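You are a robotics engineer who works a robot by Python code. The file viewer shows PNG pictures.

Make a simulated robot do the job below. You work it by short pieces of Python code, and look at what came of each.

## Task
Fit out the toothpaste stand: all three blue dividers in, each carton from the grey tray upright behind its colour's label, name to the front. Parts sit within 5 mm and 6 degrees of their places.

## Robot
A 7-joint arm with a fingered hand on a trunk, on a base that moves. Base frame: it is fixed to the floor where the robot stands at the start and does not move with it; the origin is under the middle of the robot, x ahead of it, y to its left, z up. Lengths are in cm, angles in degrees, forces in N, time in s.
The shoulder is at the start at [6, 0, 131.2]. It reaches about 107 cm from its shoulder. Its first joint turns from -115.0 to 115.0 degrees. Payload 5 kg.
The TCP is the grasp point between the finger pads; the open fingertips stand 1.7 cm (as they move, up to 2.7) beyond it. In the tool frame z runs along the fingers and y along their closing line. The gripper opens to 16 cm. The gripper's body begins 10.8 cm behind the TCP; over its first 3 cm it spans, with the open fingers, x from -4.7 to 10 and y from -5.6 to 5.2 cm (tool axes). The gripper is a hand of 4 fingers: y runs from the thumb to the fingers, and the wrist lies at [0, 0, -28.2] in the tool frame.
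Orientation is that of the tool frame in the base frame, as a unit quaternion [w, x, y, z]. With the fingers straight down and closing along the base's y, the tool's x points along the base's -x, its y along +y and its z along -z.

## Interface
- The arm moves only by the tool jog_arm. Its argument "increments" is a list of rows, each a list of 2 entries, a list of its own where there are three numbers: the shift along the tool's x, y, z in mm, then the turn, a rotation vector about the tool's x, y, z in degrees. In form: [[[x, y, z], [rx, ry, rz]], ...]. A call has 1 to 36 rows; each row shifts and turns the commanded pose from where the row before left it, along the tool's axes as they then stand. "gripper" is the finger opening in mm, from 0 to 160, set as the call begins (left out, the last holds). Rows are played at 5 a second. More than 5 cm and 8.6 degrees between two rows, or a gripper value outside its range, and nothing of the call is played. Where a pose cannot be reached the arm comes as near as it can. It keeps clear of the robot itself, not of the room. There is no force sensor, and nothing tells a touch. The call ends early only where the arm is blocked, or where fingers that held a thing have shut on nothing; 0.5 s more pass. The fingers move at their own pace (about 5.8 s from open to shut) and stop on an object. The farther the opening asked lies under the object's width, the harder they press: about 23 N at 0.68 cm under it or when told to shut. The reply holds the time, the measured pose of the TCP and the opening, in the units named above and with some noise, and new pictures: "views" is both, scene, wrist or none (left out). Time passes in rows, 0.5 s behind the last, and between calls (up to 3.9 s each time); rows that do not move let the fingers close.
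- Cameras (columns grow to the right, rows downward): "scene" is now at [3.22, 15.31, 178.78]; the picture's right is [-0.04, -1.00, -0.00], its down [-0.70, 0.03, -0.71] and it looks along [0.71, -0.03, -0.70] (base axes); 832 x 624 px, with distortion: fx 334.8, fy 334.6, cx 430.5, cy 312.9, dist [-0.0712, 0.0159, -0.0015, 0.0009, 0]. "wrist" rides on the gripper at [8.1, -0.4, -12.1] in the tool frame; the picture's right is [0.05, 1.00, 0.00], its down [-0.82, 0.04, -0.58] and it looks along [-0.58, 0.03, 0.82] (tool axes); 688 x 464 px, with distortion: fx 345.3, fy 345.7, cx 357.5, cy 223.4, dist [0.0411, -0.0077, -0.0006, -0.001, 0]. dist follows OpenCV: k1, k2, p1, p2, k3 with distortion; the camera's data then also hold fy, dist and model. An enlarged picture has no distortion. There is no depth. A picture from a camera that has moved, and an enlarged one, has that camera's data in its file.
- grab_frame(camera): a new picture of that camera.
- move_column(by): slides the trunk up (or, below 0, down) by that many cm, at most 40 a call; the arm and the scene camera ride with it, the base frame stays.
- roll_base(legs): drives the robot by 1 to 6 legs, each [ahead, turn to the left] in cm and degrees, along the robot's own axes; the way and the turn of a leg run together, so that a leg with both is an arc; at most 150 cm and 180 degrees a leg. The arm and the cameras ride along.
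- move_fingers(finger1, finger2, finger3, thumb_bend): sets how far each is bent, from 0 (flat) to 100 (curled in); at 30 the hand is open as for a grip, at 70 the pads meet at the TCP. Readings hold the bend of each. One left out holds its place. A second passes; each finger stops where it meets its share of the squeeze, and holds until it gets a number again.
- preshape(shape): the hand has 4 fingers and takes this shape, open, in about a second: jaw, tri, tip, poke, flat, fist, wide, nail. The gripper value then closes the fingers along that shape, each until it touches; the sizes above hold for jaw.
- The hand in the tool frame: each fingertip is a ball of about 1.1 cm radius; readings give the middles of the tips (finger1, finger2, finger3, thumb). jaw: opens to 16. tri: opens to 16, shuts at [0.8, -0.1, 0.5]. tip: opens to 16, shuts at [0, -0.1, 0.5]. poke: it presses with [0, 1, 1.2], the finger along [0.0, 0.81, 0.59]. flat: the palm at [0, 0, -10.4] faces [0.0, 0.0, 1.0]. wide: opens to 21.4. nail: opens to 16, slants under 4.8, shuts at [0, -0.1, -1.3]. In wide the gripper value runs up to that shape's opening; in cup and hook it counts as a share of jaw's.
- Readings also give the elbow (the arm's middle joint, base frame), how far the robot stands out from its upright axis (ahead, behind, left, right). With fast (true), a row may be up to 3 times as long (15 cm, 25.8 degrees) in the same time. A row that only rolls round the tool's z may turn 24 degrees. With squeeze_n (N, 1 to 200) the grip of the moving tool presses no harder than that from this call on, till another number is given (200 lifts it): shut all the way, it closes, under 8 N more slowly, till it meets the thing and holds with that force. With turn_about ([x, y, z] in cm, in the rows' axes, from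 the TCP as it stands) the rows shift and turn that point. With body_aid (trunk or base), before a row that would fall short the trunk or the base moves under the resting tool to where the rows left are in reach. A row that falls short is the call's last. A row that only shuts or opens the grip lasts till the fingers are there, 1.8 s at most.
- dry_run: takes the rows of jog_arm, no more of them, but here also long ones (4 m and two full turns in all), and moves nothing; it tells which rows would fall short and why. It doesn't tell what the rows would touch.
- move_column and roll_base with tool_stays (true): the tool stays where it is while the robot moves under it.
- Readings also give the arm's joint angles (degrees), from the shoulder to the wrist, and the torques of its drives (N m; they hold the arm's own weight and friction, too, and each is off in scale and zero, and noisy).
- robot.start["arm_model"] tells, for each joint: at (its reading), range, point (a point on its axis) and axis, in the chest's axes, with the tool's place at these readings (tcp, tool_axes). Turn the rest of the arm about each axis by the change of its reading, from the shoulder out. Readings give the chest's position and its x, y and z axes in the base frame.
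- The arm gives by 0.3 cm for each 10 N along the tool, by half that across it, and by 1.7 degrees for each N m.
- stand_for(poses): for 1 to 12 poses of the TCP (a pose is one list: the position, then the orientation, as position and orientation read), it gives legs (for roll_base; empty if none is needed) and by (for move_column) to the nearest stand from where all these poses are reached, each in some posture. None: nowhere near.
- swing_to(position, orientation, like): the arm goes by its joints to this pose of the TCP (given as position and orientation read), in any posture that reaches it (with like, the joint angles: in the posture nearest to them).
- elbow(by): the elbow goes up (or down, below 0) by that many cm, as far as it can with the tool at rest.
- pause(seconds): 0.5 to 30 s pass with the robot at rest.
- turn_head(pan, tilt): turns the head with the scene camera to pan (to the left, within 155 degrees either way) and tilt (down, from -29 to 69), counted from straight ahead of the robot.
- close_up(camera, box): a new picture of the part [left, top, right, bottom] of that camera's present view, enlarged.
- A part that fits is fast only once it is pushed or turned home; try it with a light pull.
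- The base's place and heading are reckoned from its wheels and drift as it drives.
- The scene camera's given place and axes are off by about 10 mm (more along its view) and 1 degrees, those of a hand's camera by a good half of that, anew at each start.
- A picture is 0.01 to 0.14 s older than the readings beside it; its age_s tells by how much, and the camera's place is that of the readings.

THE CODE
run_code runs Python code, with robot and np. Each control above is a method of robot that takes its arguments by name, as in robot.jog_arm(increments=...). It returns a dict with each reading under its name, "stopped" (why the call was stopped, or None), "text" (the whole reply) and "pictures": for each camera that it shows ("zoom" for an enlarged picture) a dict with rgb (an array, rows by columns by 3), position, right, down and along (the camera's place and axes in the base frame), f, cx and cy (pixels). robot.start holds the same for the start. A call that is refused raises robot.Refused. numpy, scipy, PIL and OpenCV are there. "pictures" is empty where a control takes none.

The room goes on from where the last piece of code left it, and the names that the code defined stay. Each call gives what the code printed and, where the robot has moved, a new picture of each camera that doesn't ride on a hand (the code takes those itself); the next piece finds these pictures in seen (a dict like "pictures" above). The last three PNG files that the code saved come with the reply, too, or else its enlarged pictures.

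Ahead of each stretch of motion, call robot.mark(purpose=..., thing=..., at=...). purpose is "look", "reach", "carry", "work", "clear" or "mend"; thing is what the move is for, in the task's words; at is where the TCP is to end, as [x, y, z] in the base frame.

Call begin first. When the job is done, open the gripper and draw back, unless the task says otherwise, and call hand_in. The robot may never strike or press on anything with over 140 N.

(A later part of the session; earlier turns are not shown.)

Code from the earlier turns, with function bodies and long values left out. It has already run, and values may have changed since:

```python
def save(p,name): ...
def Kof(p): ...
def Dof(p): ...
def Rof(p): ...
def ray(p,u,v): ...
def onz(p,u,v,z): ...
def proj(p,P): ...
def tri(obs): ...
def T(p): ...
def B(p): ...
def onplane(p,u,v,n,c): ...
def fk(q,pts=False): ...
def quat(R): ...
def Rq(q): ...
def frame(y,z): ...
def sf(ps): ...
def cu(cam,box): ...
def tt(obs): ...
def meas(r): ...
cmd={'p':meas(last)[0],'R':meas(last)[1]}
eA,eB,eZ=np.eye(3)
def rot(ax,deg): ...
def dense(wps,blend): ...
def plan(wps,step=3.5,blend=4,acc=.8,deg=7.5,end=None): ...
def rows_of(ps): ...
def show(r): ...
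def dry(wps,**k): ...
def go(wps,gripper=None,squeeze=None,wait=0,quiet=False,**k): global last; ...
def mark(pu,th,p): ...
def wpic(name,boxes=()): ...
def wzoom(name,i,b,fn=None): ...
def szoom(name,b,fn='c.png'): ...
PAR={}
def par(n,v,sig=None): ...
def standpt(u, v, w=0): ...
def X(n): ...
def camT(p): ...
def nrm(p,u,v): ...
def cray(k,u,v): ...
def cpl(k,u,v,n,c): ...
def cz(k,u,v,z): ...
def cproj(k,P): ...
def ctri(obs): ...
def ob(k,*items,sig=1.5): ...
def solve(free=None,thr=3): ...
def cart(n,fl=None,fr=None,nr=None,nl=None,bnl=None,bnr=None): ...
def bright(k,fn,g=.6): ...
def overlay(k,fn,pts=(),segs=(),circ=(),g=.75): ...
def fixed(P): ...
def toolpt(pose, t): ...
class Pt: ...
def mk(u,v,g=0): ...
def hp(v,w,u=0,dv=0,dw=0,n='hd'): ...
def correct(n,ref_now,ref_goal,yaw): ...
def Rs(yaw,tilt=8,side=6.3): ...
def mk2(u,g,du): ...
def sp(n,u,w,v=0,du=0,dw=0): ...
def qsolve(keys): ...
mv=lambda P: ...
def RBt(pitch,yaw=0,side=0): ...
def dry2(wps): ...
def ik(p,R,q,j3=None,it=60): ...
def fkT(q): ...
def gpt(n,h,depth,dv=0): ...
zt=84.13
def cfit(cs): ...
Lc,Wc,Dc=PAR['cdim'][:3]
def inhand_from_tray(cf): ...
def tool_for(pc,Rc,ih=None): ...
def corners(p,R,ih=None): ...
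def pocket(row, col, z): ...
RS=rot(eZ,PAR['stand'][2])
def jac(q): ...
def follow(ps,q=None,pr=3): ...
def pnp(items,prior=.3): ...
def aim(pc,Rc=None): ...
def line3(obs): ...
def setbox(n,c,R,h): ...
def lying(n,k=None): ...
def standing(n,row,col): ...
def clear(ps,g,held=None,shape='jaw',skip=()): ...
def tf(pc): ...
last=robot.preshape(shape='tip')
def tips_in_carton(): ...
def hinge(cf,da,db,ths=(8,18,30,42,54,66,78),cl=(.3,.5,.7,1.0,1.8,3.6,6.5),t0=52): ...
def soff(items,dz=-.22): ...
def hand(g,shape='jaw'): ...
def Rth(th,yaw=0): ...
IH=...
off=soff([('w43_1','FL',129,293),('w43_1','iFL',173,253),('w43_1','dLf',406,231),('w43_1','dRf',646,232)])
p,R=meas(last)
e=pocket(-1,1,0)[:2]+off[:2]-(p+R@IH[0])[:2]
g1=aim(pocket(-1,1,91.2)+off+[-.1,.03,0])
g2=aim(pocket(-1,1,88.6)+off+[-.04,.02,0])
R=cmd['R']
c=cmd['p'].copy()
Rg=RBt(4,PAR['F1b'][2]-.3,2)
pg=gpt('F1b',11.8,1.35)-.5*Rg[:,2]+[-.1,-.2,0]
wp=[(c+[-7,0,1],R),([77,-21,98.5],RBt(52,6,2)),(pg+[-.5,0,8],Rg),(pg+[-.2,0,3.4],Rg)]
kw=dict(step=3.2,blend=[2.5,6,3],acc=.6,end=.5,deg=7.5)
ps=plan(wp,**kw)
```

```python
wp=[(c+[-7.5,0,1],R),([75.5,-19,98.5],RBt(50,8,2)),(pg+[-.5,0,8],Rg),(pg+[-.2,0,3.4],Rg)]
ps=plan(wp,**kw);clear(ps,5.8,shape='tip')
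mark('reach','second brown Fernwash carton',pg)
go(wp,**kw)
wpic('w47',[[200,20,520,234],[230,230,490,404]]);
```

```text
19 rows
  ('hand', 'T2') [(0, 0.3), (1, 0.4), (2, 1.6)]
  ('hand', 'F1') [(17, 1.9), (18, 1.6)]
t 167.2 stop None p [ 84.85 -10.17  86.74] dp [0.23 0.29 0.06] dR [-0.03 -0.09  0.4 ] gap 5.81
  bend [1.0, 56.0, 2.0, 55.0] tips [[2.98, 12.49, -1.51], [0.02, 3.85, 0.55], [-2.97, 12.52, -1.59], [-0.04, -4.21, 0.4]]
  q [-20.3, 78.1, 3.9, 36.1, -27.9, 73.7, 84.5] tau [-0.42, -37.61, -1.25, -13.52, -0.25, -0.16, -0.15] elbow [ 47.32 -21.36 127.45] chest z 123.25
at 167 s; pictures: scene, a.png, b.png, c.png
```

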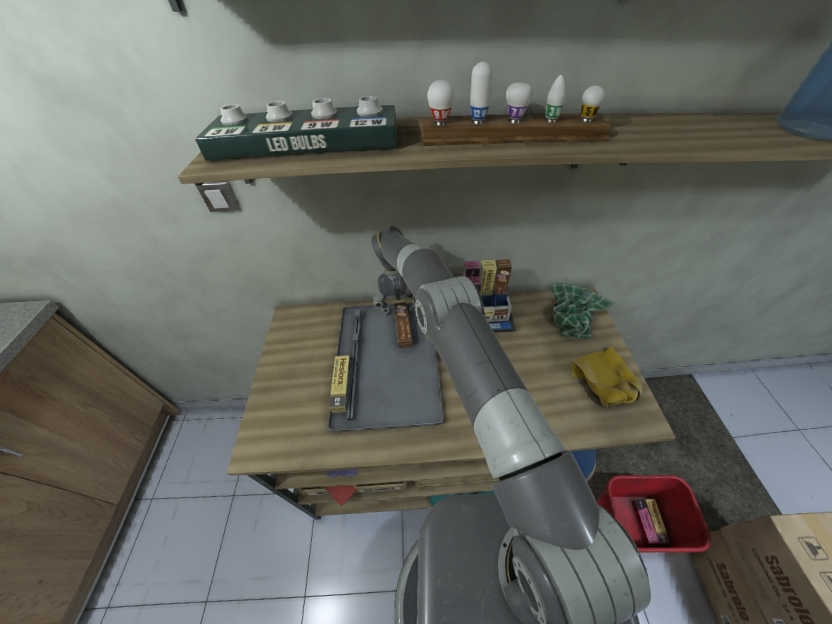

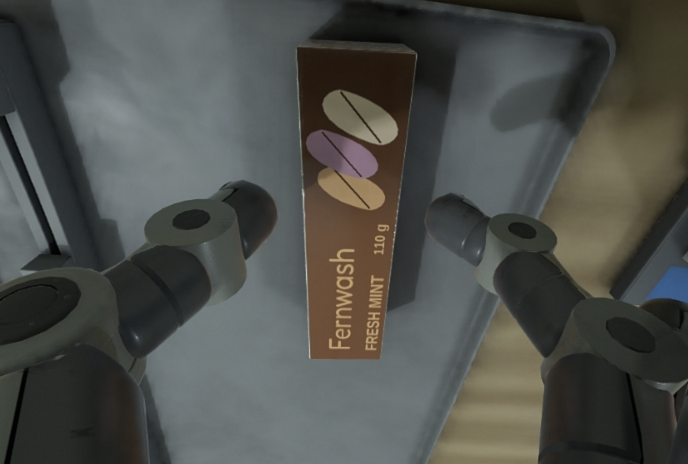

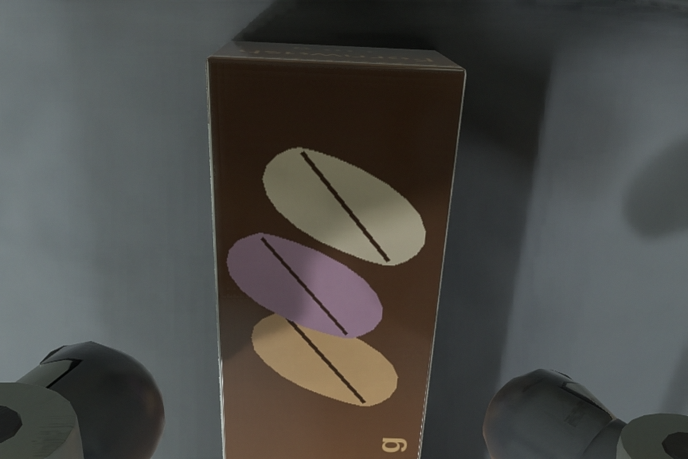

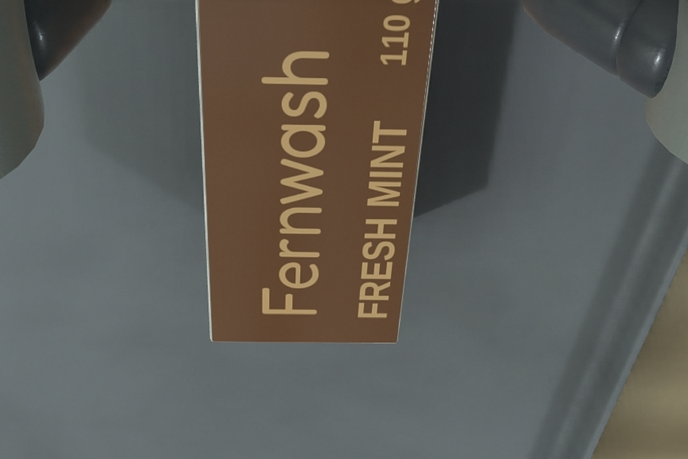

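```python
cs=[cz('w47_0',207,56,zt),cz('w47_0',466,69,zt),cz('w47_1',398,343,zt),cz('w47_1',211,342,zt)];print(cs,cfit(cs));PAR['F1b']=np.array(cfit(cs))
e=cmd['p']-meas(last)[0];pg=gpt('F1b',11.8,1.35)-.5*Rg[:,2]+.12*Rg[:,1]+e*[1,1,.5];print(pg)
go([(pg,Rg)],step=1.0,acc=.4,end=.3)
assert meas(last)[0][2]-cmd['p'][2]<.4
go([],gripper=0,squeeze=18,wait=2)
wpic('w48',[[230,0,490,174],[250,330,430,450]]);
```

```text
[array([90.15, -7.4 , 84.13]), array([ 90.54, -11.73,  84.13]), array([ 73.47, -13.36,  84.13]), array([73.05, -9.01, 84.13])] [np.float64(81.80238768969807), np.float64(-10.372930216248669), np.float64(5.427530213661977)]
[ 84.76 -10.47  83.26]
t 168.7 stop None p [ 85.01 -10.22  83.38] dp [0.25 0.25 0.12] dR [0.01 0.14 0.4 ] gap 5.81
  bend [1.0, 56.0, 2.0, 55.0] tips [[2.98, 12.49, -1.51], [0.02, 3.85, 0.55], [-2.97, 12.52, -1.59], [-0.04, -4.21, 0.4]]
  q [-20.5, 82.5, 3.8, 32.3, -27.5, 72.8, 84.7] tau [0.22, -36.88, -1.14, -13.67, -0.26, -0.31, -0.26] elbow [ 47.49 -21.41 124.6 ] chest z 123.25
t 170.6 stop None p [ 85.03 -10.22  83.34] dp [0.27 0.25 0.08] dR [0.11 0.   0.18] gap 3.97
  bend [18.0, 61.0, 18.0, 60.0] tips [[3.08, 10.53, -0.05], [-0.02, 2.95, 0.64], [-2.99, 10.57, -0.06], [-0.03, -3.24, 0.22]]
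  q [-20.5, 82.5, 3.8, 32.4, -27.5, 72.7, 84.7] tau [-0.51, -38.63, -1.48, -14.26, -0.24, -0.05, -0.26] elbow [ 47.49 -21.41 124.6 ] chest z 123.25
at 171 s; pictures: scene, a.png, b.png, c.png
```

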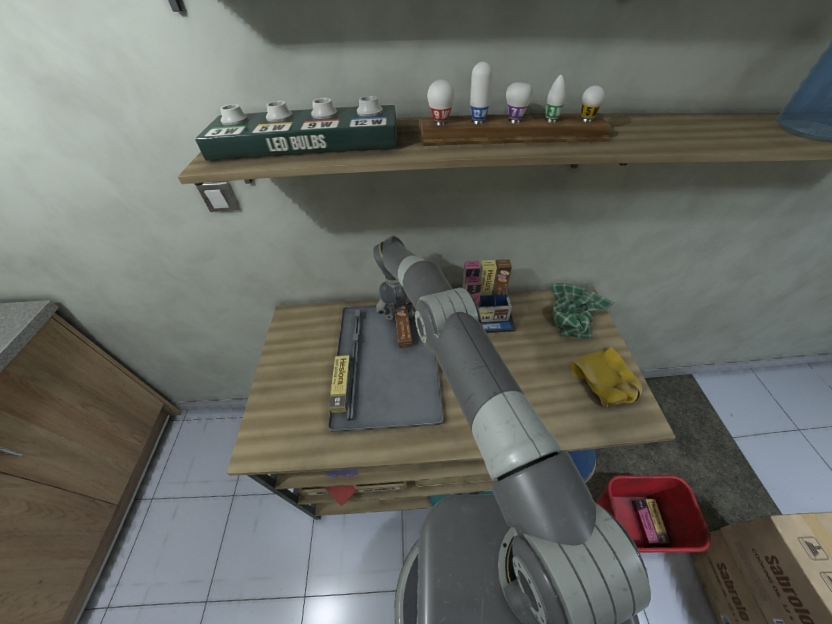

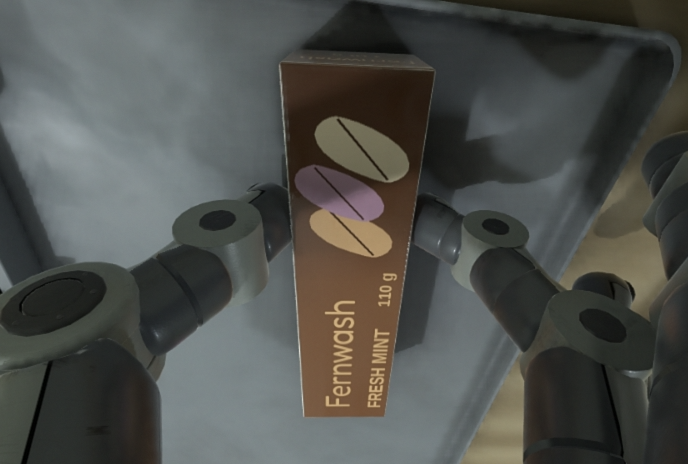

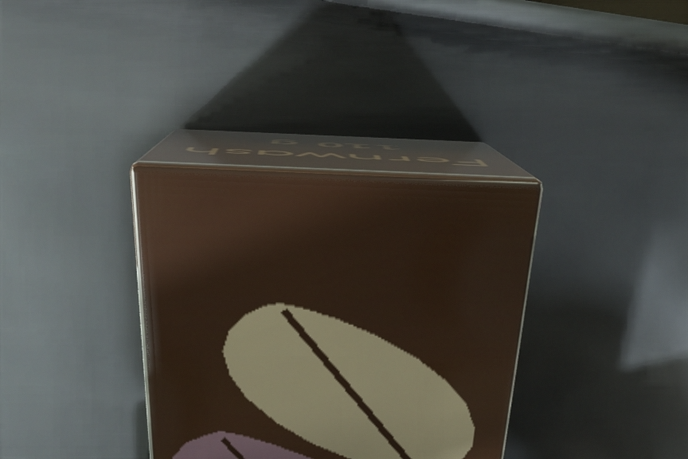

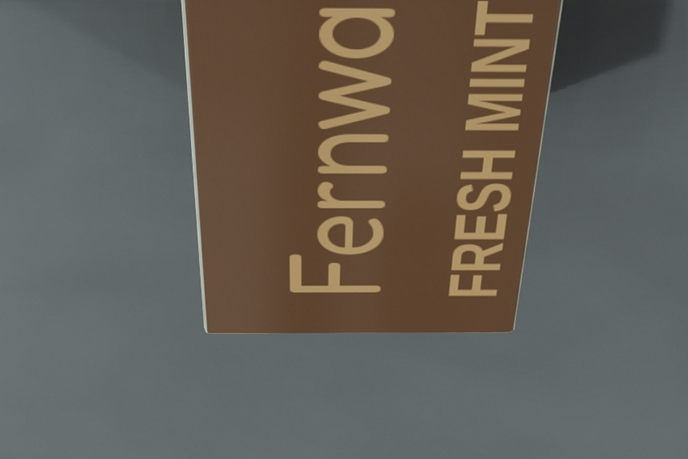

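```python
cs=[cz('w48_0',131,163,zt),cz('w48_0',543,181,zt),cz('w48_1',514,331,zt),cz('w48_1',205,333,zt)];cf=cfit(cs);print(cf)
IH=inhand_from_tray(cf)
IH=pnp([('w48_0','tl',131,163),('w48_0','tr',543,181),('w48_0','kl',179,128),('w48_0','kr',483,142),('w48_1','bl',205,333),('w48_1','br',514,331)]);print(tips_in_carton())
c=cmd['p'].copy();bias=np.array([-.35,-.15,-.15])
wp=[(c+[-1.5,0,6],Rth(10,cf[2])),([74,-20,97],Rth(42,8)),tf(pocket(-1,-1,92.6)+[-9,0,0]),tf(pocket(-1,-1,92.8)+[-.5,0,0]),tf(pocket(-1,-1,91.7)+[-.2,0,0])]
kw=dict(step=3.0,blend=[3,6,4,1],acc=.5,end=.35,deg=6.5)
ps=plan(wp,**kw);follow(ps,pr=2);clear(ps,3.9,'F1',shape='tip');dry(wp,**kw)
clear([tool_for(pocket(-1,-1,81.66),RS)],3.9,shape='tip',skip=('F1',));clear([tool_for(pocket(-1,-1,81.66),RS)],5.6,shape='tip',skip=('F1',))
```

```text
[np.float64(81.74208877336254), np.float64(-10.490053625891765), np.float64(5.546021021247544)]
carton bottom [ 73.19 -11.32  82.38] rot [-4.33 90.11  4.36] change [-0.01 -0.   -0.02  0.01  0.19 -0.01] res [ 0.9 -0.8 -0.5 -1.2 -3.6  1.8  3.2  1.7 -0.5 -0.7  0.4 -0.1]
[[  0.11 -10.58  -2.29]
 [  1.28  -3.01  -5.27]
 [  0.54 -10.59  -8.34]
 [  1.06   3.19  -5.26]]
0 [-20.  80.   4.  37. -27.  69.  87.] elbow [ 47. -21. 126.] low 80.9 [ 72.8 -11.5  82.6]
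2 [-20.  72.   4.  51. -25.  58.  93.] elbow [ 47. -22. 132.] low 82.4 [ 72.3 -11.5  84.1]
4 [-21.  59.   3.  72. -24.  39. 103.] elbow [ 44. -22. 140.] low 84.5 [ 71.1 -12.5  86.2]
6 [-26.  47.  -6.  96. -22.  11. 118.] elbow [ 39. -21. 147.] low 85.4 [ 68.7 -16.   86.9]
8 [-39.  43. -24. 114. -12. -17. 127.] elbow [ 35. -17. 149.] low 86.3 [ 66.9 -19.7  87.7]
10 [-43.  43. -32. 125.   3. -42. 129.] elbow [ 34. -16. 149.] low 87.2 [ 67.1 -24.4  88.4]
12 [-39.  47. -33. 130.  14. -64. 132.] elbow [ 36. -17. 147.] low 88.1 [ 68.9 -29.6  89. ]
14 [-31.  52. -31. 131.  25. -86. 139.] elbow [ 40. -19. 144.] low 89.3 [ 71.1 -34.8  89.9]
16 [ -21.   57.  -28.  129.   35. -107.  147.] elbow [ 44. -24. 141.] low 90.9 [ 73.3 -40.   91.2]
18 [ -15.   61.  -26.  122.   40. -115.  151.] elbow [ 45. -27. 139.] low 92.4 [ 77.2 -43.7  92.4]
20 [ -16.   63.  -27.  117.   38. -109.  149.] elbow [ 46. -27. 138.] low 92.6 [ 81.  -43.9  92.6]
22 [ -17.   64.  -28.  113.   37. -104.  148.] elbow [ 46. -26. 137.] low 92.4 [ 83.3 -43.9  92.4]
24 [ -16.   65.  -28.  111.   37. -104.  148.] elbow [ 46. -26. 136.] low 91.5 [ 83.8 -43.9  91.5]
25 rows
  ('hand', 'table') [(0, 1.3)]
  ('held', 'table') [(0, 0.1), (1, 0.7), (2, 1.6)]
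  ('held', 'short-1') [(19, 1.8), (20, 1.6), (21, 1.6), (22, 1.4), (23, 0.9), (24, 0.6)]
  ('held', 'F2') [(22, 1.6), (23, 1.2), (24, 1.1)]
  ('held', 'H2') [(22, 1.7), (23, 1.4), (24, 1.3)]
25 rows; every row is in reach
fingertips at the last pose, as now bent (base frame): [[97.5, -15.5, 106.4], [95.4, -8.1, 103.5], [97.8, -15.4, 100.4], [92.8, -2.5, 103.6]]
1 rows
  ('hand', 'short-1') [(0, 1.4)]
  ('hand', 'table') [(0, 1.9)]
  ('hand', 'T2') [(0, 1.8)]
  ('hand', 'F2') [(0, 1.8)]
  ('hand', 'H2') [(0, 1.7)]
1 rows
  ('hand', 'short1') [(0, 1.8)]
  ('hand', 'short-1') [(0, 1.7)]
  ('hand', 'table') [(0, 1.9)]
  ('hand', 'T2') [(0, 1.4)]
  ('hand', 'H2') [(0, 1.6)]
at 171 s; pictures: scene
```

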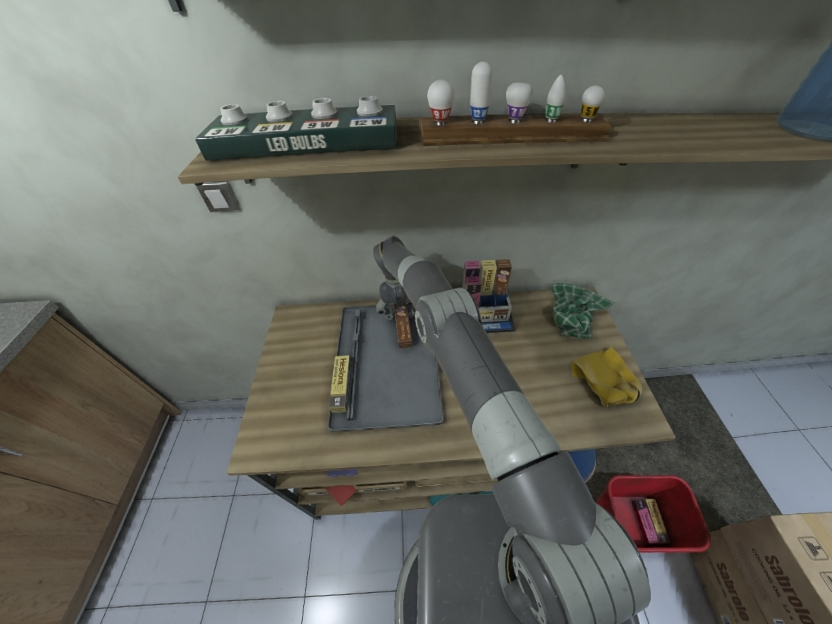

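```python
mark('carry','second brown Fernwash carton',tool_for(pocket(-1,-1,81.66),RS)[0])
go(wp,**kw)
wpic('w49',[[230,0,490,174],[200,324,410,464]]);
```

```text
t 175.9 stop None p [ 83.11 -43.73 103.49] dp [0.35 0.22 0.06] dR [-0.09  0.41  0.57] gap 3.97
  bend [27.0, 61.0, 26.0, 60.0] tips [[3.02, 9.48, 0.58], [-0.02, 2.95, 0.64], [-2.99, 9.48, 0.53], [-0.03, -3.24, 0.22]]
  q [-17.7, 65.3, -29.2, 110.9, 36.5, -103.0, 148.3] tau [-0.68, -28.48, -8.4, -6.75, 0.98, -1.06, -0.45] elbow [ 46.05 -25.73 136.31] chest z 123.24
at 176 s; pictures: scene, a.png, b.png, c.png
```

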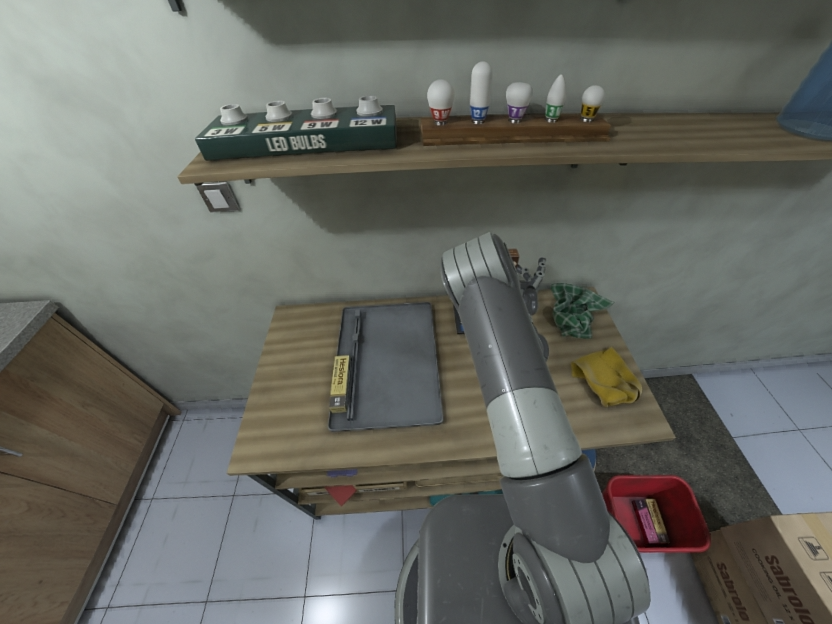

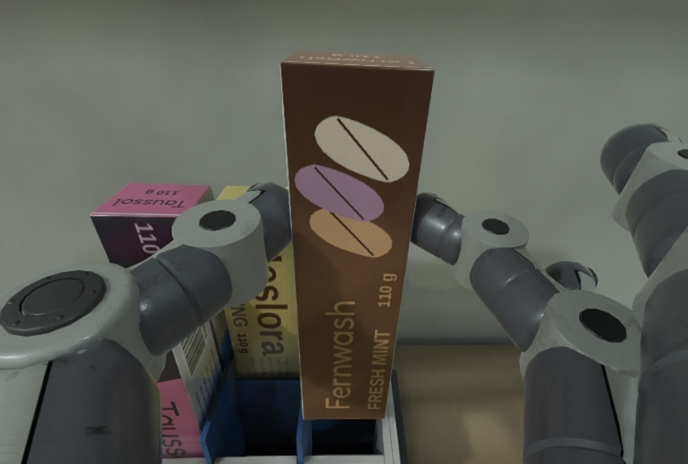

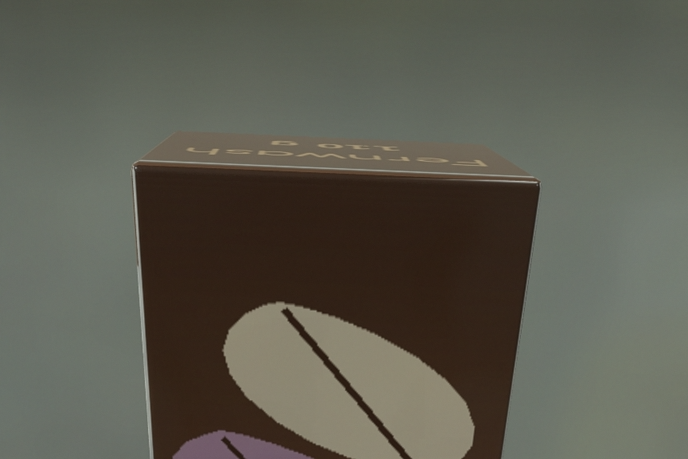

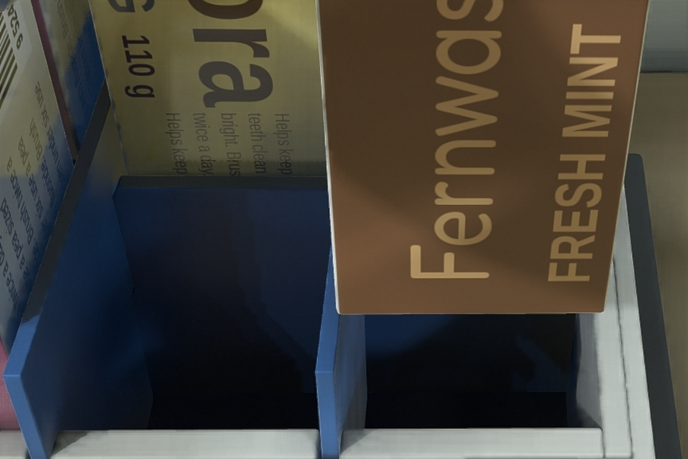

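```python
IH=pnp([('w49_0','tl',133,163),('w49_0','tr',541,181),('w49_0','kl',174,132),('w49_0','kr',485,145),('w49_1','bl',337,313),('w49_1','br',603,313)])
off=soff([('w49_1','iFR',601,428),('w49_1','dLf',12,376),('w49_1','dRf',324,372)]);off[2]=0
p,R=meas(last);e=pocket(-1,-1,0)[:2]+off[:2]-(p+R@IH[0])[:2];print('to go',e);assert np.abs(e).max()<.9
g1=aim(pocket(-1,-1,91.2)+off+[-.1,-.05,0]);g2=aim(pocket(-1,-1,88.6)+off+[-.02,-.03,0])
go([g1,g2],step=.8,acc=.25,end=.25,blend=.4)
wpic('w50',[[230,324,440,464]]);
```

```text
carton bottom [ 84.05 -43.67  91.79] rot [ 0.11  0.79 -0.09] change [0.03 0.04 0.19 0.21 0.38 0.01] res [-0.5 -0.5  0.3 -0.8 -0.6  0.8  1.   1.4 -0.7  0.1  0.7 -0.8]
stand seen off by [[-0.04, 0.01], [-0.06, 0.06], [-0.05, -0.02]]
to go [ 0.21 -0.08]
t 177.8 stop None p [ 83.18 -43.74 100.23] dp [ 0.4  0.3 -0. ] dR [-0.08 -0.02  0.1 ] gap 3.97
  bend [27.0, 61.0, 26.0, 60.0] tips [[3.02, 9.48, 0.58], [-0.02, 2.95, 0.64], [-2.99, 9.48, 0.53], [-0.03, -3.24, 0.22]]
  q [-16.3, 70.2, -26.9, 107.4, 40.7, -106.4, 148.6] tau [0.33, -28.45, -8.35, -6.87, 0.83, -0.99, -0.47] elbow [ 47.36 -26.33 133.06] chest z 123.22
at 178 s; pictures: scene, a.png, b.png
```

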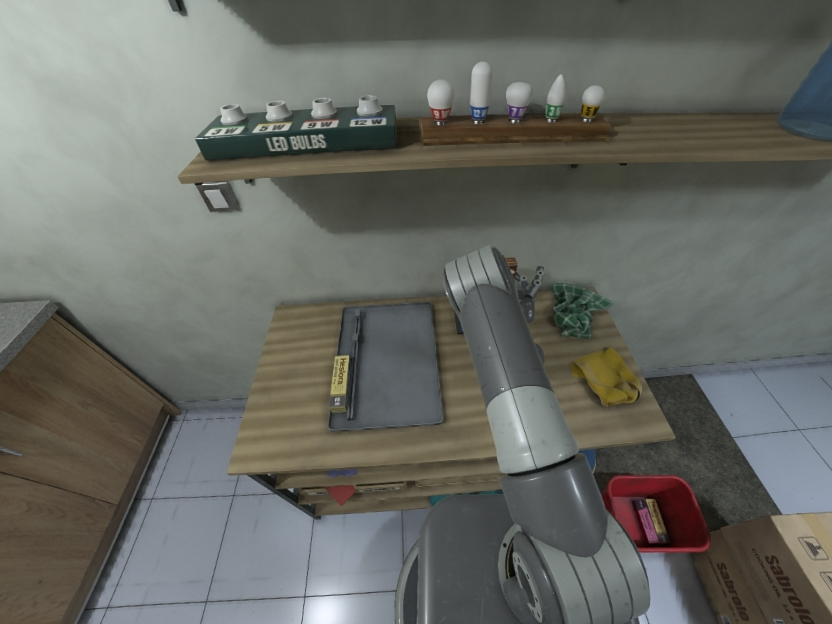

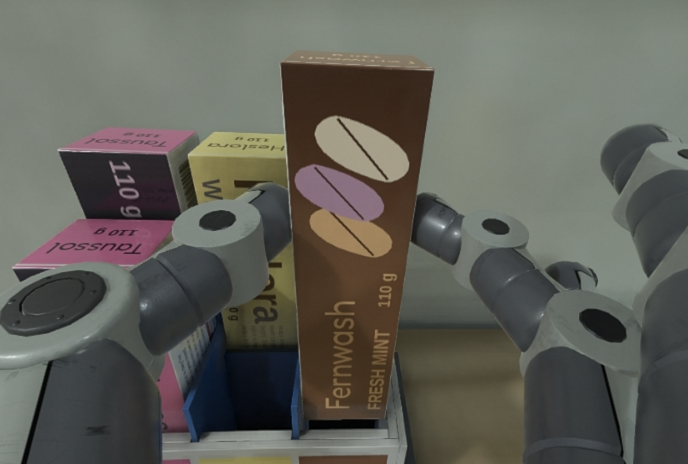

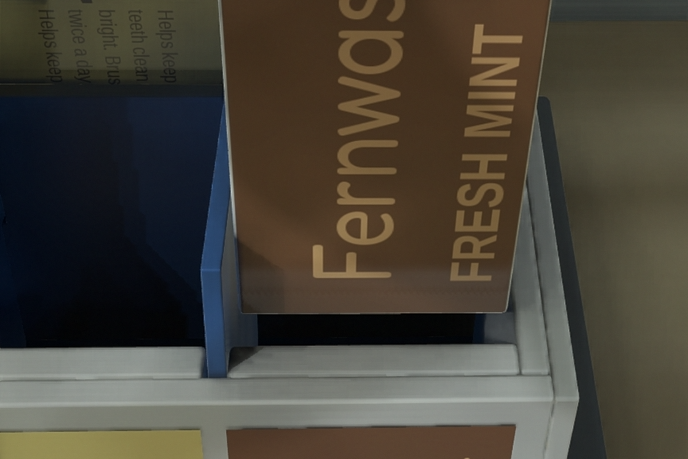

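```python
c=cmd['p'].copy();R=cmd['R']
go([(c+[0.02,0,-1.3],R)],step=.5,acc=.25,end=.4)
assert meas(last)[0][2]-cmd['p'][2]<.35
go([(c+[0.02,0,-7.1],R)],step=1.0,acc=.35,end=.18)
assert meas(last)[0][2]-cmd['p'][2]<.45
c=cmd['p'].copy();print('bias',c-tool_for(pocket(-1,-1,81.66),RS)[0])
mark('clear','second brown Fernwash carton',c+[-7,0,1])
go([],gripper=54,wait=3);standing('F1',-1,-1)
wpic('w51');
Rg=RBt(-10,PAR['H1'][2]-.3,2);pg=gpt('H1',Lc-.9,.58)-.5*Rg[:,2]+[-.1,-.3,0];print(pg)
wp=[(c+[-8,0,1.5],R),([70,-24,99],RBt(48,8,2)),(pg+[.8,-1,8],rot(eB,-4)@Rg),(pg+[.2,0,2.8],Rg)];kw=dict(step=3.5,blend=[2.5,8,3],acc=.6,end=.5,deg=7.5)
ps=plan(wp,**kw);clear(ps,5.4,shape='tip');follow(ps);dry(wp+[(pg,Rg)],**kw)
```

```text
t 178.8 stop None p [ 83.16 -43.77  99.03] dp [0.35 0.27 0.1 ] dR [-0.09 -0.02  0.26] gap 3.97
  bend [27.0, 61.0, 26.0, 60.0] tips [[3.02, 9.48, 0.58], [-0.02, 2.95, 0.64], [-2.99, 9.48, 0.53], [-0.03, -3.24, 0.22]]
  q [-15.6, 71.8, -26.1, 106.2, 41.4, -107.1, 148.4] tau [0.6, -28.18, -7.79, -6.44, 0.99, -1.06, -0.4] elbow [ 47.68 -26.52 131.85] chest z 123.22
t 181.0 stop None p [ 83.36 -43.86  93.17] dp [0.55 0.18 0.04] dR [-0.07 -0.03 -0.06] gap 3.97
  bend [27.0, 61.0, 26.0, 60.0] tips [[3.02, 9.48, 0.58], [-0.02, 2.95, 0.64], [-2.99, 9.48, 0.53], [-0.03, -3.24, 0.22]]
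  q [-13.6, 79.5, -23.5, 99.7, 44.4, -109.3, 148.1] tau [0.47, -30.27, -7.19, -5.43, 0.79, -1.16, -0.42] elbow [ 48.46 -27.61 126.7 ] chest z 123.25
bias [-0.4  -0.23 -0.22]
t 182.8 stop None p [ 83.31 -43.84  93.14] dp [0.51 0.2  0.01] dR [-0.12 -0.18  0.1 ] gap 5.41
  bend [1.0, 57.0, 2.0, 56.0] tips [[2.99, 12.52, -1.49], [-0.01, 3.69, 0.61], [-2.98, 12.25, -1.34], [0.05, -3.88, 0.39]]
  q [-13.6, 79.5, -23.5, 99.7, 44.4, -109.3, 148.0] tau [-0.24, -28.61, -6.88, -5.06, 0.64, -0.91, -0.32] elbow [ 48.46 -27.61 126.7 ] chest z 123.25
[68.    8.07 84.05]
25 rows
  ('hand', 'short-1') [(0, 1.3), (1, 1.5)]
  ('hand', 'table') [(0, 1.3), (1, 1.5), (2, 1.9)]
  ('hand', 'F1') [(0, 0.2), (1, 0.4), (2, 1.6)]
  ('hand', 'H1') [(23, 1.8), (24, 1.5)]
0 [ -13.   79.  -23.  101.   45. -111.  149.] elbow [ 49. -28. 127.] low 81.5 [ 83.4 -44.   81.6]
3 [ -12.   76.  -21.  110.   49. -122.  154.] elbow [ 49. -29. 129.] low 82.5 [ 78.3 -44.   82.5]
6 [ -26.   63.  -27.  128.   34. -100.  145.] elbow [ 44. -21. 138.] low 84.1 [ 70.9 -37.1  84.7]
9 [-42.  45. -35. 133.   7. -57. 133.] elbow [ 35. -16. 148.] low 87.0 [ 64.8 -28.5  88.1]
12 [-46.  36. -27. 122. -15. -13. 131.] elbow [ 31. -17. 153.] low 88.9 [ 60.6 -18.8  90.3]
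15 [-34.  40.  -5. 102. -22.  24. 122.] elbow [ 35. -19. 150.] low 89.5 [58.4 -8.7 91.2]
18 [-34.  54.   3.  74. -22.  58. 108.] elbow [ 39. -16. 143.] low 90.2 [57.3  1.5 92.4]
21 [-36.  71.   4.  47. -25.  83.  99.] elbow [ 42. -12. 132.] low 85.7 [56.9  7.4 91.1]
24 [-36.  76.   4.  41. -26.  87.  98.] elbow [ 43. -12. 129.] low 82.7 [56.6  8.  88.7]
Traceback (most recent call last):
  File "code94", line 13, in <module>
    ps=plan(wp,**kw);clear(ps,5.4,shape='tip');follow(ps);dry(wp+[(pg,Rg)],**kw)
                                                          ~~~^^^^^^^^^^^^^^^^^^^
  File "code15", line 46, in dry
    ps=plan(wps,**k);n=len(ps)
  File "code15", line 26, in plan
    D=dense([(cmd['p'],cmd['R'])]+list(wps),blend)
  File "code15", line 19, in dense
    bl=blend[i-1] if hasattr(blend,'__len__') else blend
       ~~~~~^^^^^
IndexError: list index out of range
at 183 s; pictures: scene, a.png
```

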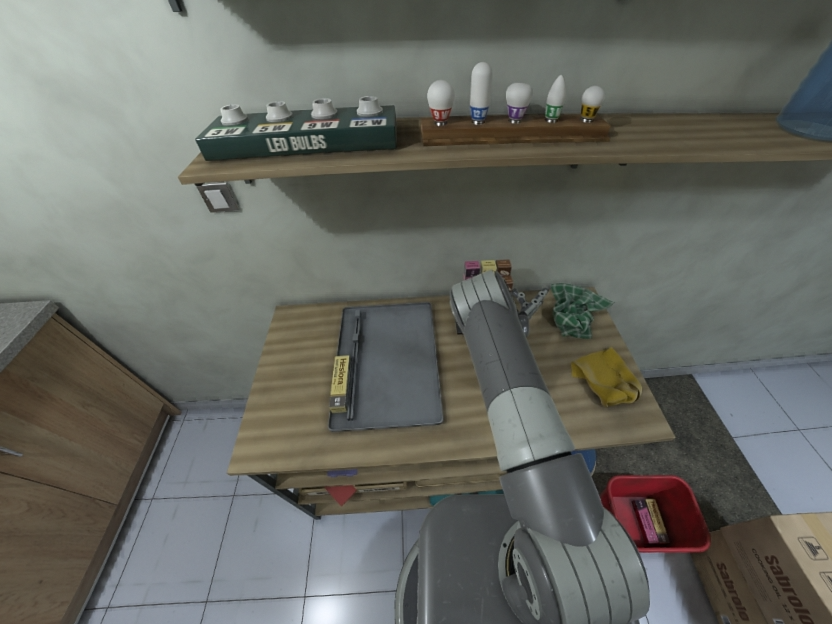

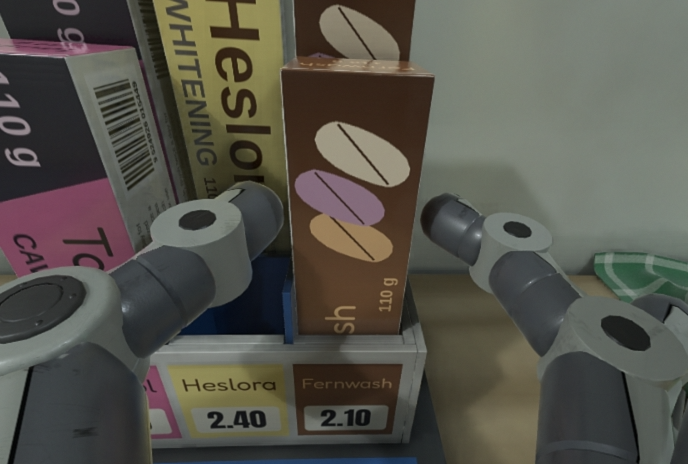

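```python
txt=robot.dry_run(increments=rows_of(plan(wp,**kw)+[(pg,Rg)]))['text'];print(txt);assert txt.startswith('every row')
mark('reach','second yellow Heslora carton',pg)
go(wp,**kw)
wpic('w52',[[200,70,520,284],[230,230,490,404]]);
```

```text
every row is in reach
fingertips at the last pose, as now bent (base frame): [[66.9, 25.7, 85.5], [60.2, 32.2, 83.7], [61.5, 23.3, 86.4], [56.9, 39.0, 83.7]]
t 188.3 stop None p [68.29  8.35 86.95] dp [0.09 0.28 0.1 ] dR [ 0.01 -0.02  0.54] gap 5.41
  bend [2.0, 57.0, 2.0, 56.0] tips [[2.99, 12.52, -1.49], [-0.01, 3.69, 0.61], [-2.95, 12.21, -1.29], [0.05, -3.88, 0.39]]
  q [-35.9, 76.4, 5.0, 39.7, -26.8, 87.2, 97.2] tau [0.11, -35.89, -0.18, -12.95, -0.11, 0.24, -0.2] elbow [ 42.49 -11.87 128.65] chest z 123.16
at 188 s; pictures: scene, a.png, b.png, c.png
```

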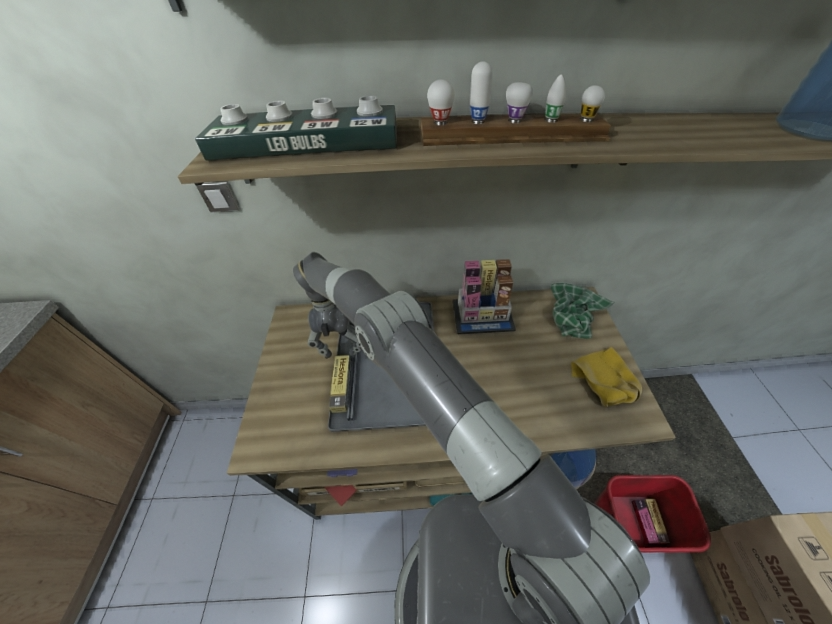

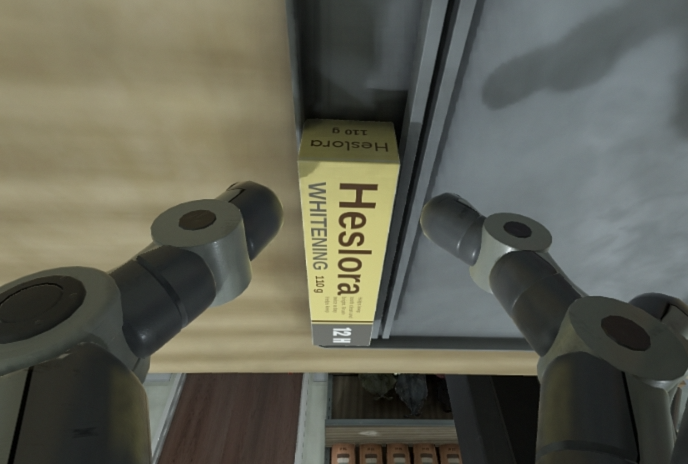

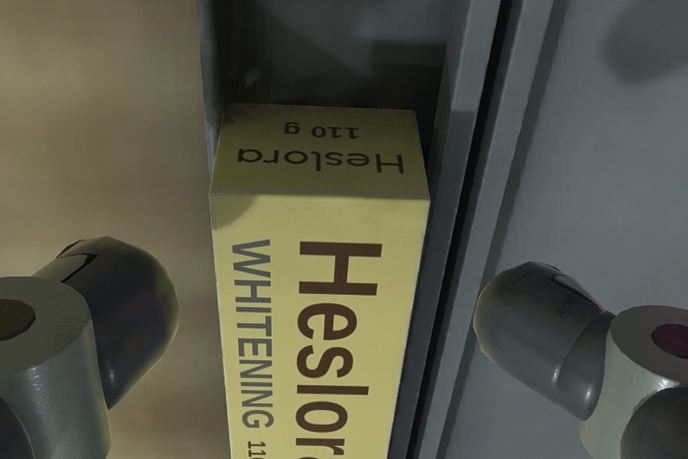

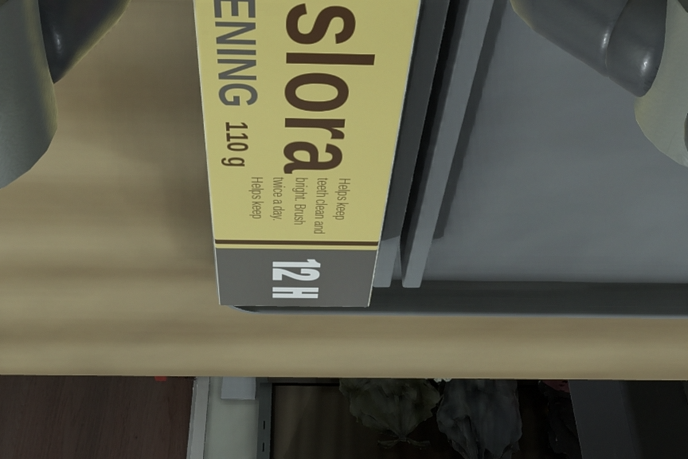

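```python
cs=[cz('w52_0',209,191,zt),cz('w52_0',430,197,zt),cz('w52_1',369,307,zt),cz('w52_1',220,305,zt)];cf=cfit(cs);print(cs,cf)
IH=inhand_from_tray(cf)
IH=pnp([('w52_0','tl',209,191),('w52_0','tr',430,197),('w52_0','kl',226,103),('w52_0','kr',414,111),('w52_1','bl',220,305),('w52_1','br',369,307)])
C=corners(*meas(last));print(C[4:6]);top=(C[4]+C[5])/2
e=cmd['p']-meas(last)[0];Rg=RBt(-10,cf[2]-.5,2)
pg=top+rot(eZ,cf[2])@np.array([-.95,0,-.6])-.5*Rg[:,2]+.12*Rg[:,1]+e;print(pg)
assert abs(pg[2]-83.95)<.35
go([(pg,Rg)],step=.8,acc=.35,end=.2)
assert meas(last)[0][2]-cmd['p'][2]<.45
go([],gripper=0,squeeze=18,wait=2)
wpic('w53',[[230,110,490,284],[250,300,430,420]]);
```

```text
[array([69.03, 10.65, 84.13]), array([69.15,  6.29, 84.13]), array([51.89,  5.97, 84.13]), array([51.86, 10.33, 84.13])] [np.float64(60.481844140655056), np.float64(8.308590918351989), np.float64(1.070979810286323)]
carton bottom [51.92  8.15 82.42] rot [-0.87 90.1   0.81] change [ 0.02 -0.    0.03 -0.04  0.1  -0.01] res [ 0.4 -0.3 -0.5  0.7 -0.1 -0.1  0.1 -0.5  0.2  0.3 -0.1 -0.1]
[[69.04 10.64 84.13]
 [69.12  6.3  84.13]]
[68.13  8.07 83.92]
t 189.7 stop None p [68.32  8.32 83.91] dp [ 0.19  0.25 -0.01] dR [ 0.01 -0.02  0.6 ] gap 5.41
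  bend [2.0, 57.0, 2.0, 56.0] tips [[2.99, 12.52, -1.49], [-0.01, 3.69, 0.61], [-2.95, 12.21, -1.29], [0.05, -3.88, 0.39]]
  q [-36.0, 79.8, 4.9, 37.4, -26.2, 85.8, 97.6] tau [0.71, -37.15, 0.19, -12.87, 0.09, 0.28, -0.26] elbow [ 43.01 -11.74 126.23] chest z 123.16
t 191.4 stop None p [68.33  8.32 83.9 ] dp [ 0.2   0.25 -0.02] dR [ 0.01 -0.02  0.6 ] gap 3.87
  bend [17.0, 62.0, 15.0, 59.0] tips [[2.95, 10.68, -0.09], [-0.01, 2.73, 0.62], [-3.0, 10.79, -0.16], [-0.01, -3.23, 0.35]]
  q [-36.0, 79.8, 4.9, 37.5, -26.2, 85.7, 97.7] tau [0.33, -36.52, -0.67, -12.59, -0.13, 0.26, -0.23] elbow [ 43.01 -11.74 126.23] chest z 123.16
at 191 s; pictures: scene, a.png, b.png, c.png
```

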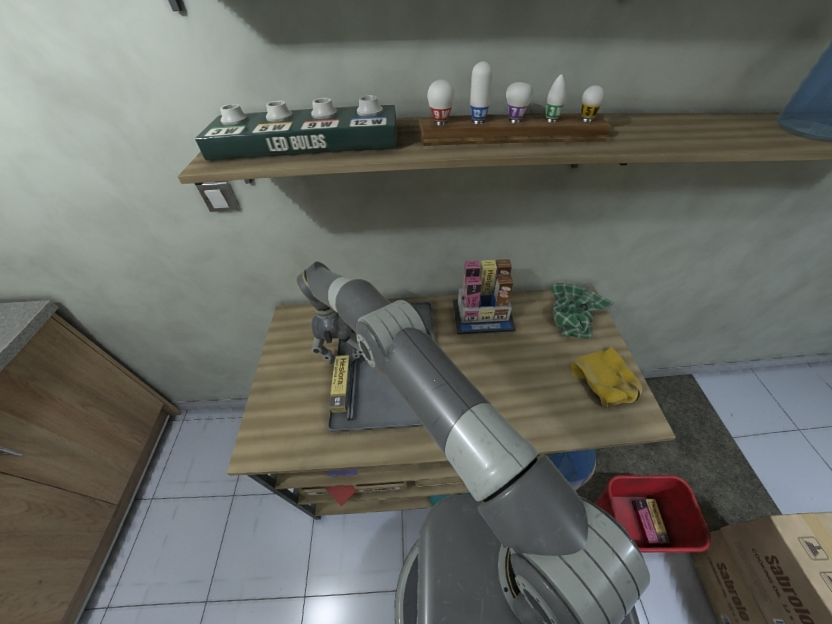

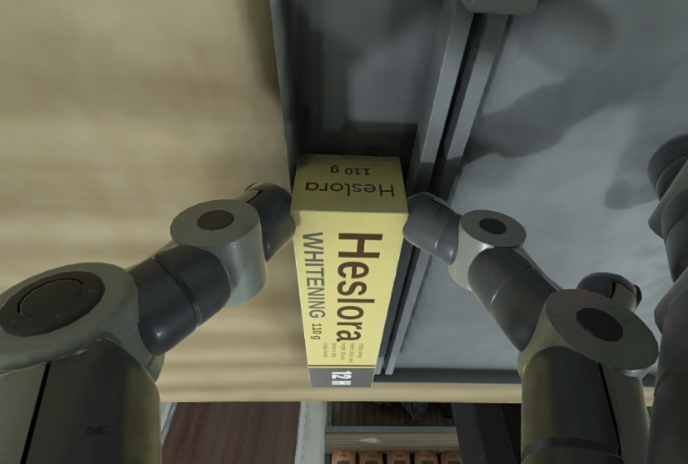

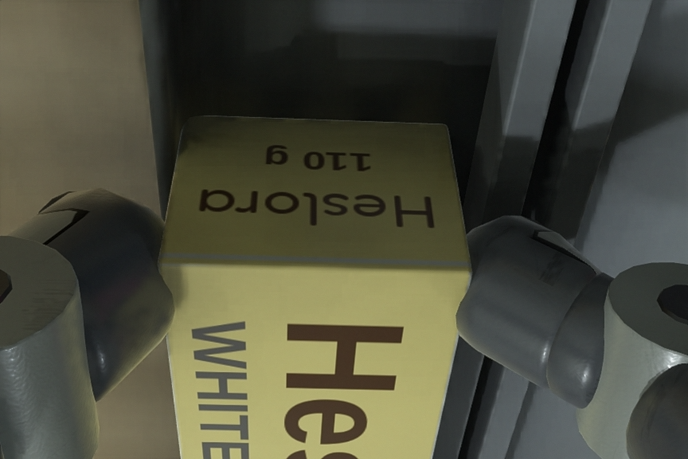

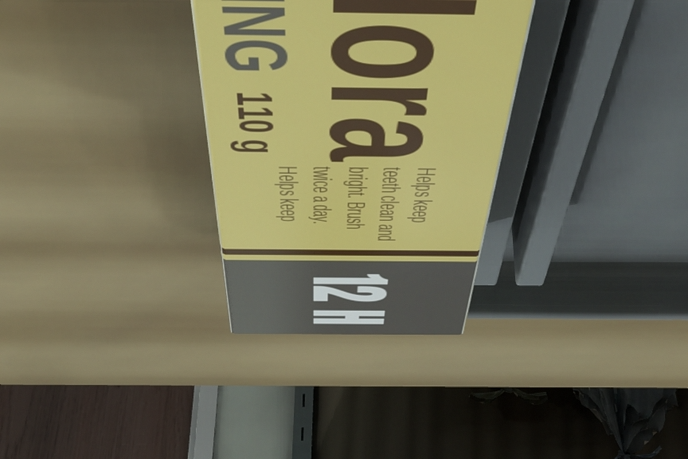

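```python
cs=[cz('w53_0',158,258,zt),cz('w53_0',472,267,zt),cz('w53_1',464,334,zt),cz('w53_1',231,333,zt)];cf=cfit(cs);print(cf)
IH=inhand_from_tray(cf)
IH=pnp([('w53_0','tl',158,258),('w53_0','tr',472,267),('w53_0','kl',185,114),('w53_0','kr',446,124),('w53_1','bl',231,333),('w53_1','br',464,334)]);print(tips_in_carton())
wp=hinge(cf,10,0,ths=(8,19,32),cl=(.4,1.5,3.2));kw=dict(step=2.4,blend=3,acc=.45,end=.8,deg=6)
ps=plan(wp,**kw);follow(ps,pr=2);clear(ps,3.9,'H1',shape='tip')
mark('carry','second yellow Heslora carton',tool_for(pocket(-1,0,83.8),RS)[0])
go(wp,**kw)
wpic('w54',[[230,110,490,284],[250,300,430,420]]);
```

```text
[np.float64(60.39907584169225), np.float64(8.211310912822634), np.float64(1.0775606903089074)]
carton bottom [51.85  8.05 82.43] rot [-0.95 90.29  0.74] change [ 0.03  0.    0.04 -0.14  0.3  -0.01] res [-0.  -0.1 -0.1 -0.3 -0.5  0.6  0.7  0.   0.  -0.  -0.1 -0. ]
[[  0.25 -10.71   2.32]
 [  0.7   -2.79  -0.78]
 [ -0.82 -10.83  -3.53]
 [  0.63   3.17  -0.78]]
0 [-36.  77.   5.  42. -25.  82. 100.] elbow [ 43. -12. 128.] low 80.8 [51.7  8.  82.5]
2 [-37.  71.   5.  53. -24.  72. 106.] elbow [ 42. -12. 132.] low 81.0 [52.   8.  82.7]
4 [-40.  61.   2.  67. -24.  57. 117.] elbow [ 39. -12. 138.] low 81.8 [53.   8.  83.5]
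6 [-46.  53.  -4.  78. -26.  44. 129.] elbow [ 35. -11. 143.] low 83.1 [55.   8.1 84.7]
8 [-50.  50.  -8.  83. -28.  39. 136.] elbow [ 33. -10. 145.] low 83.9 [56.2  8.1 85.4]
9 rows
  ('hand', 'table') [(0, 1.9)]
  ('hand', 'rack') [(0, 0.3), (1, 0.9), (2, 2.0)]
  ('held', 'table') [(0, 0.0), (1, 0.1), (2, 0.3), (3, 0.5), (4, 1.0), (5, 1.7)]
  ('held', 'rack') [(0, 0.1), (1, 0.1), (2, 0.2), (3, 0.2), (4, 0.2), (5, 0.3), (6, 0.7), (7, 1.2), (8, 1.5)]
t 193.7 stop None p [69.48  8.27 95.61] dp [0.09 0.2  0.21] dR [-0.06  0.04  0.45] gap 3.93
  bend [26.0, 62.0, 23.0, 59.0] tips [[3.04, 9.5, 0.62], [-0.01, 2.73, 0.62], [-3.1, 9.93, 0.36], [-0.01, -3.23, 0.35]]
  q [-49.2, 50.1, -7.2, 82.2, -29.1, 39.0, 135.7] tau [0.45, -30.74, -3.16, -12.75, -0.69, -0.4, -0.32] elbow [ 33.29  -9.97 144.87] chest z 123.13
at 194 s; pictures: scene, a.png, b.png, c.png
```

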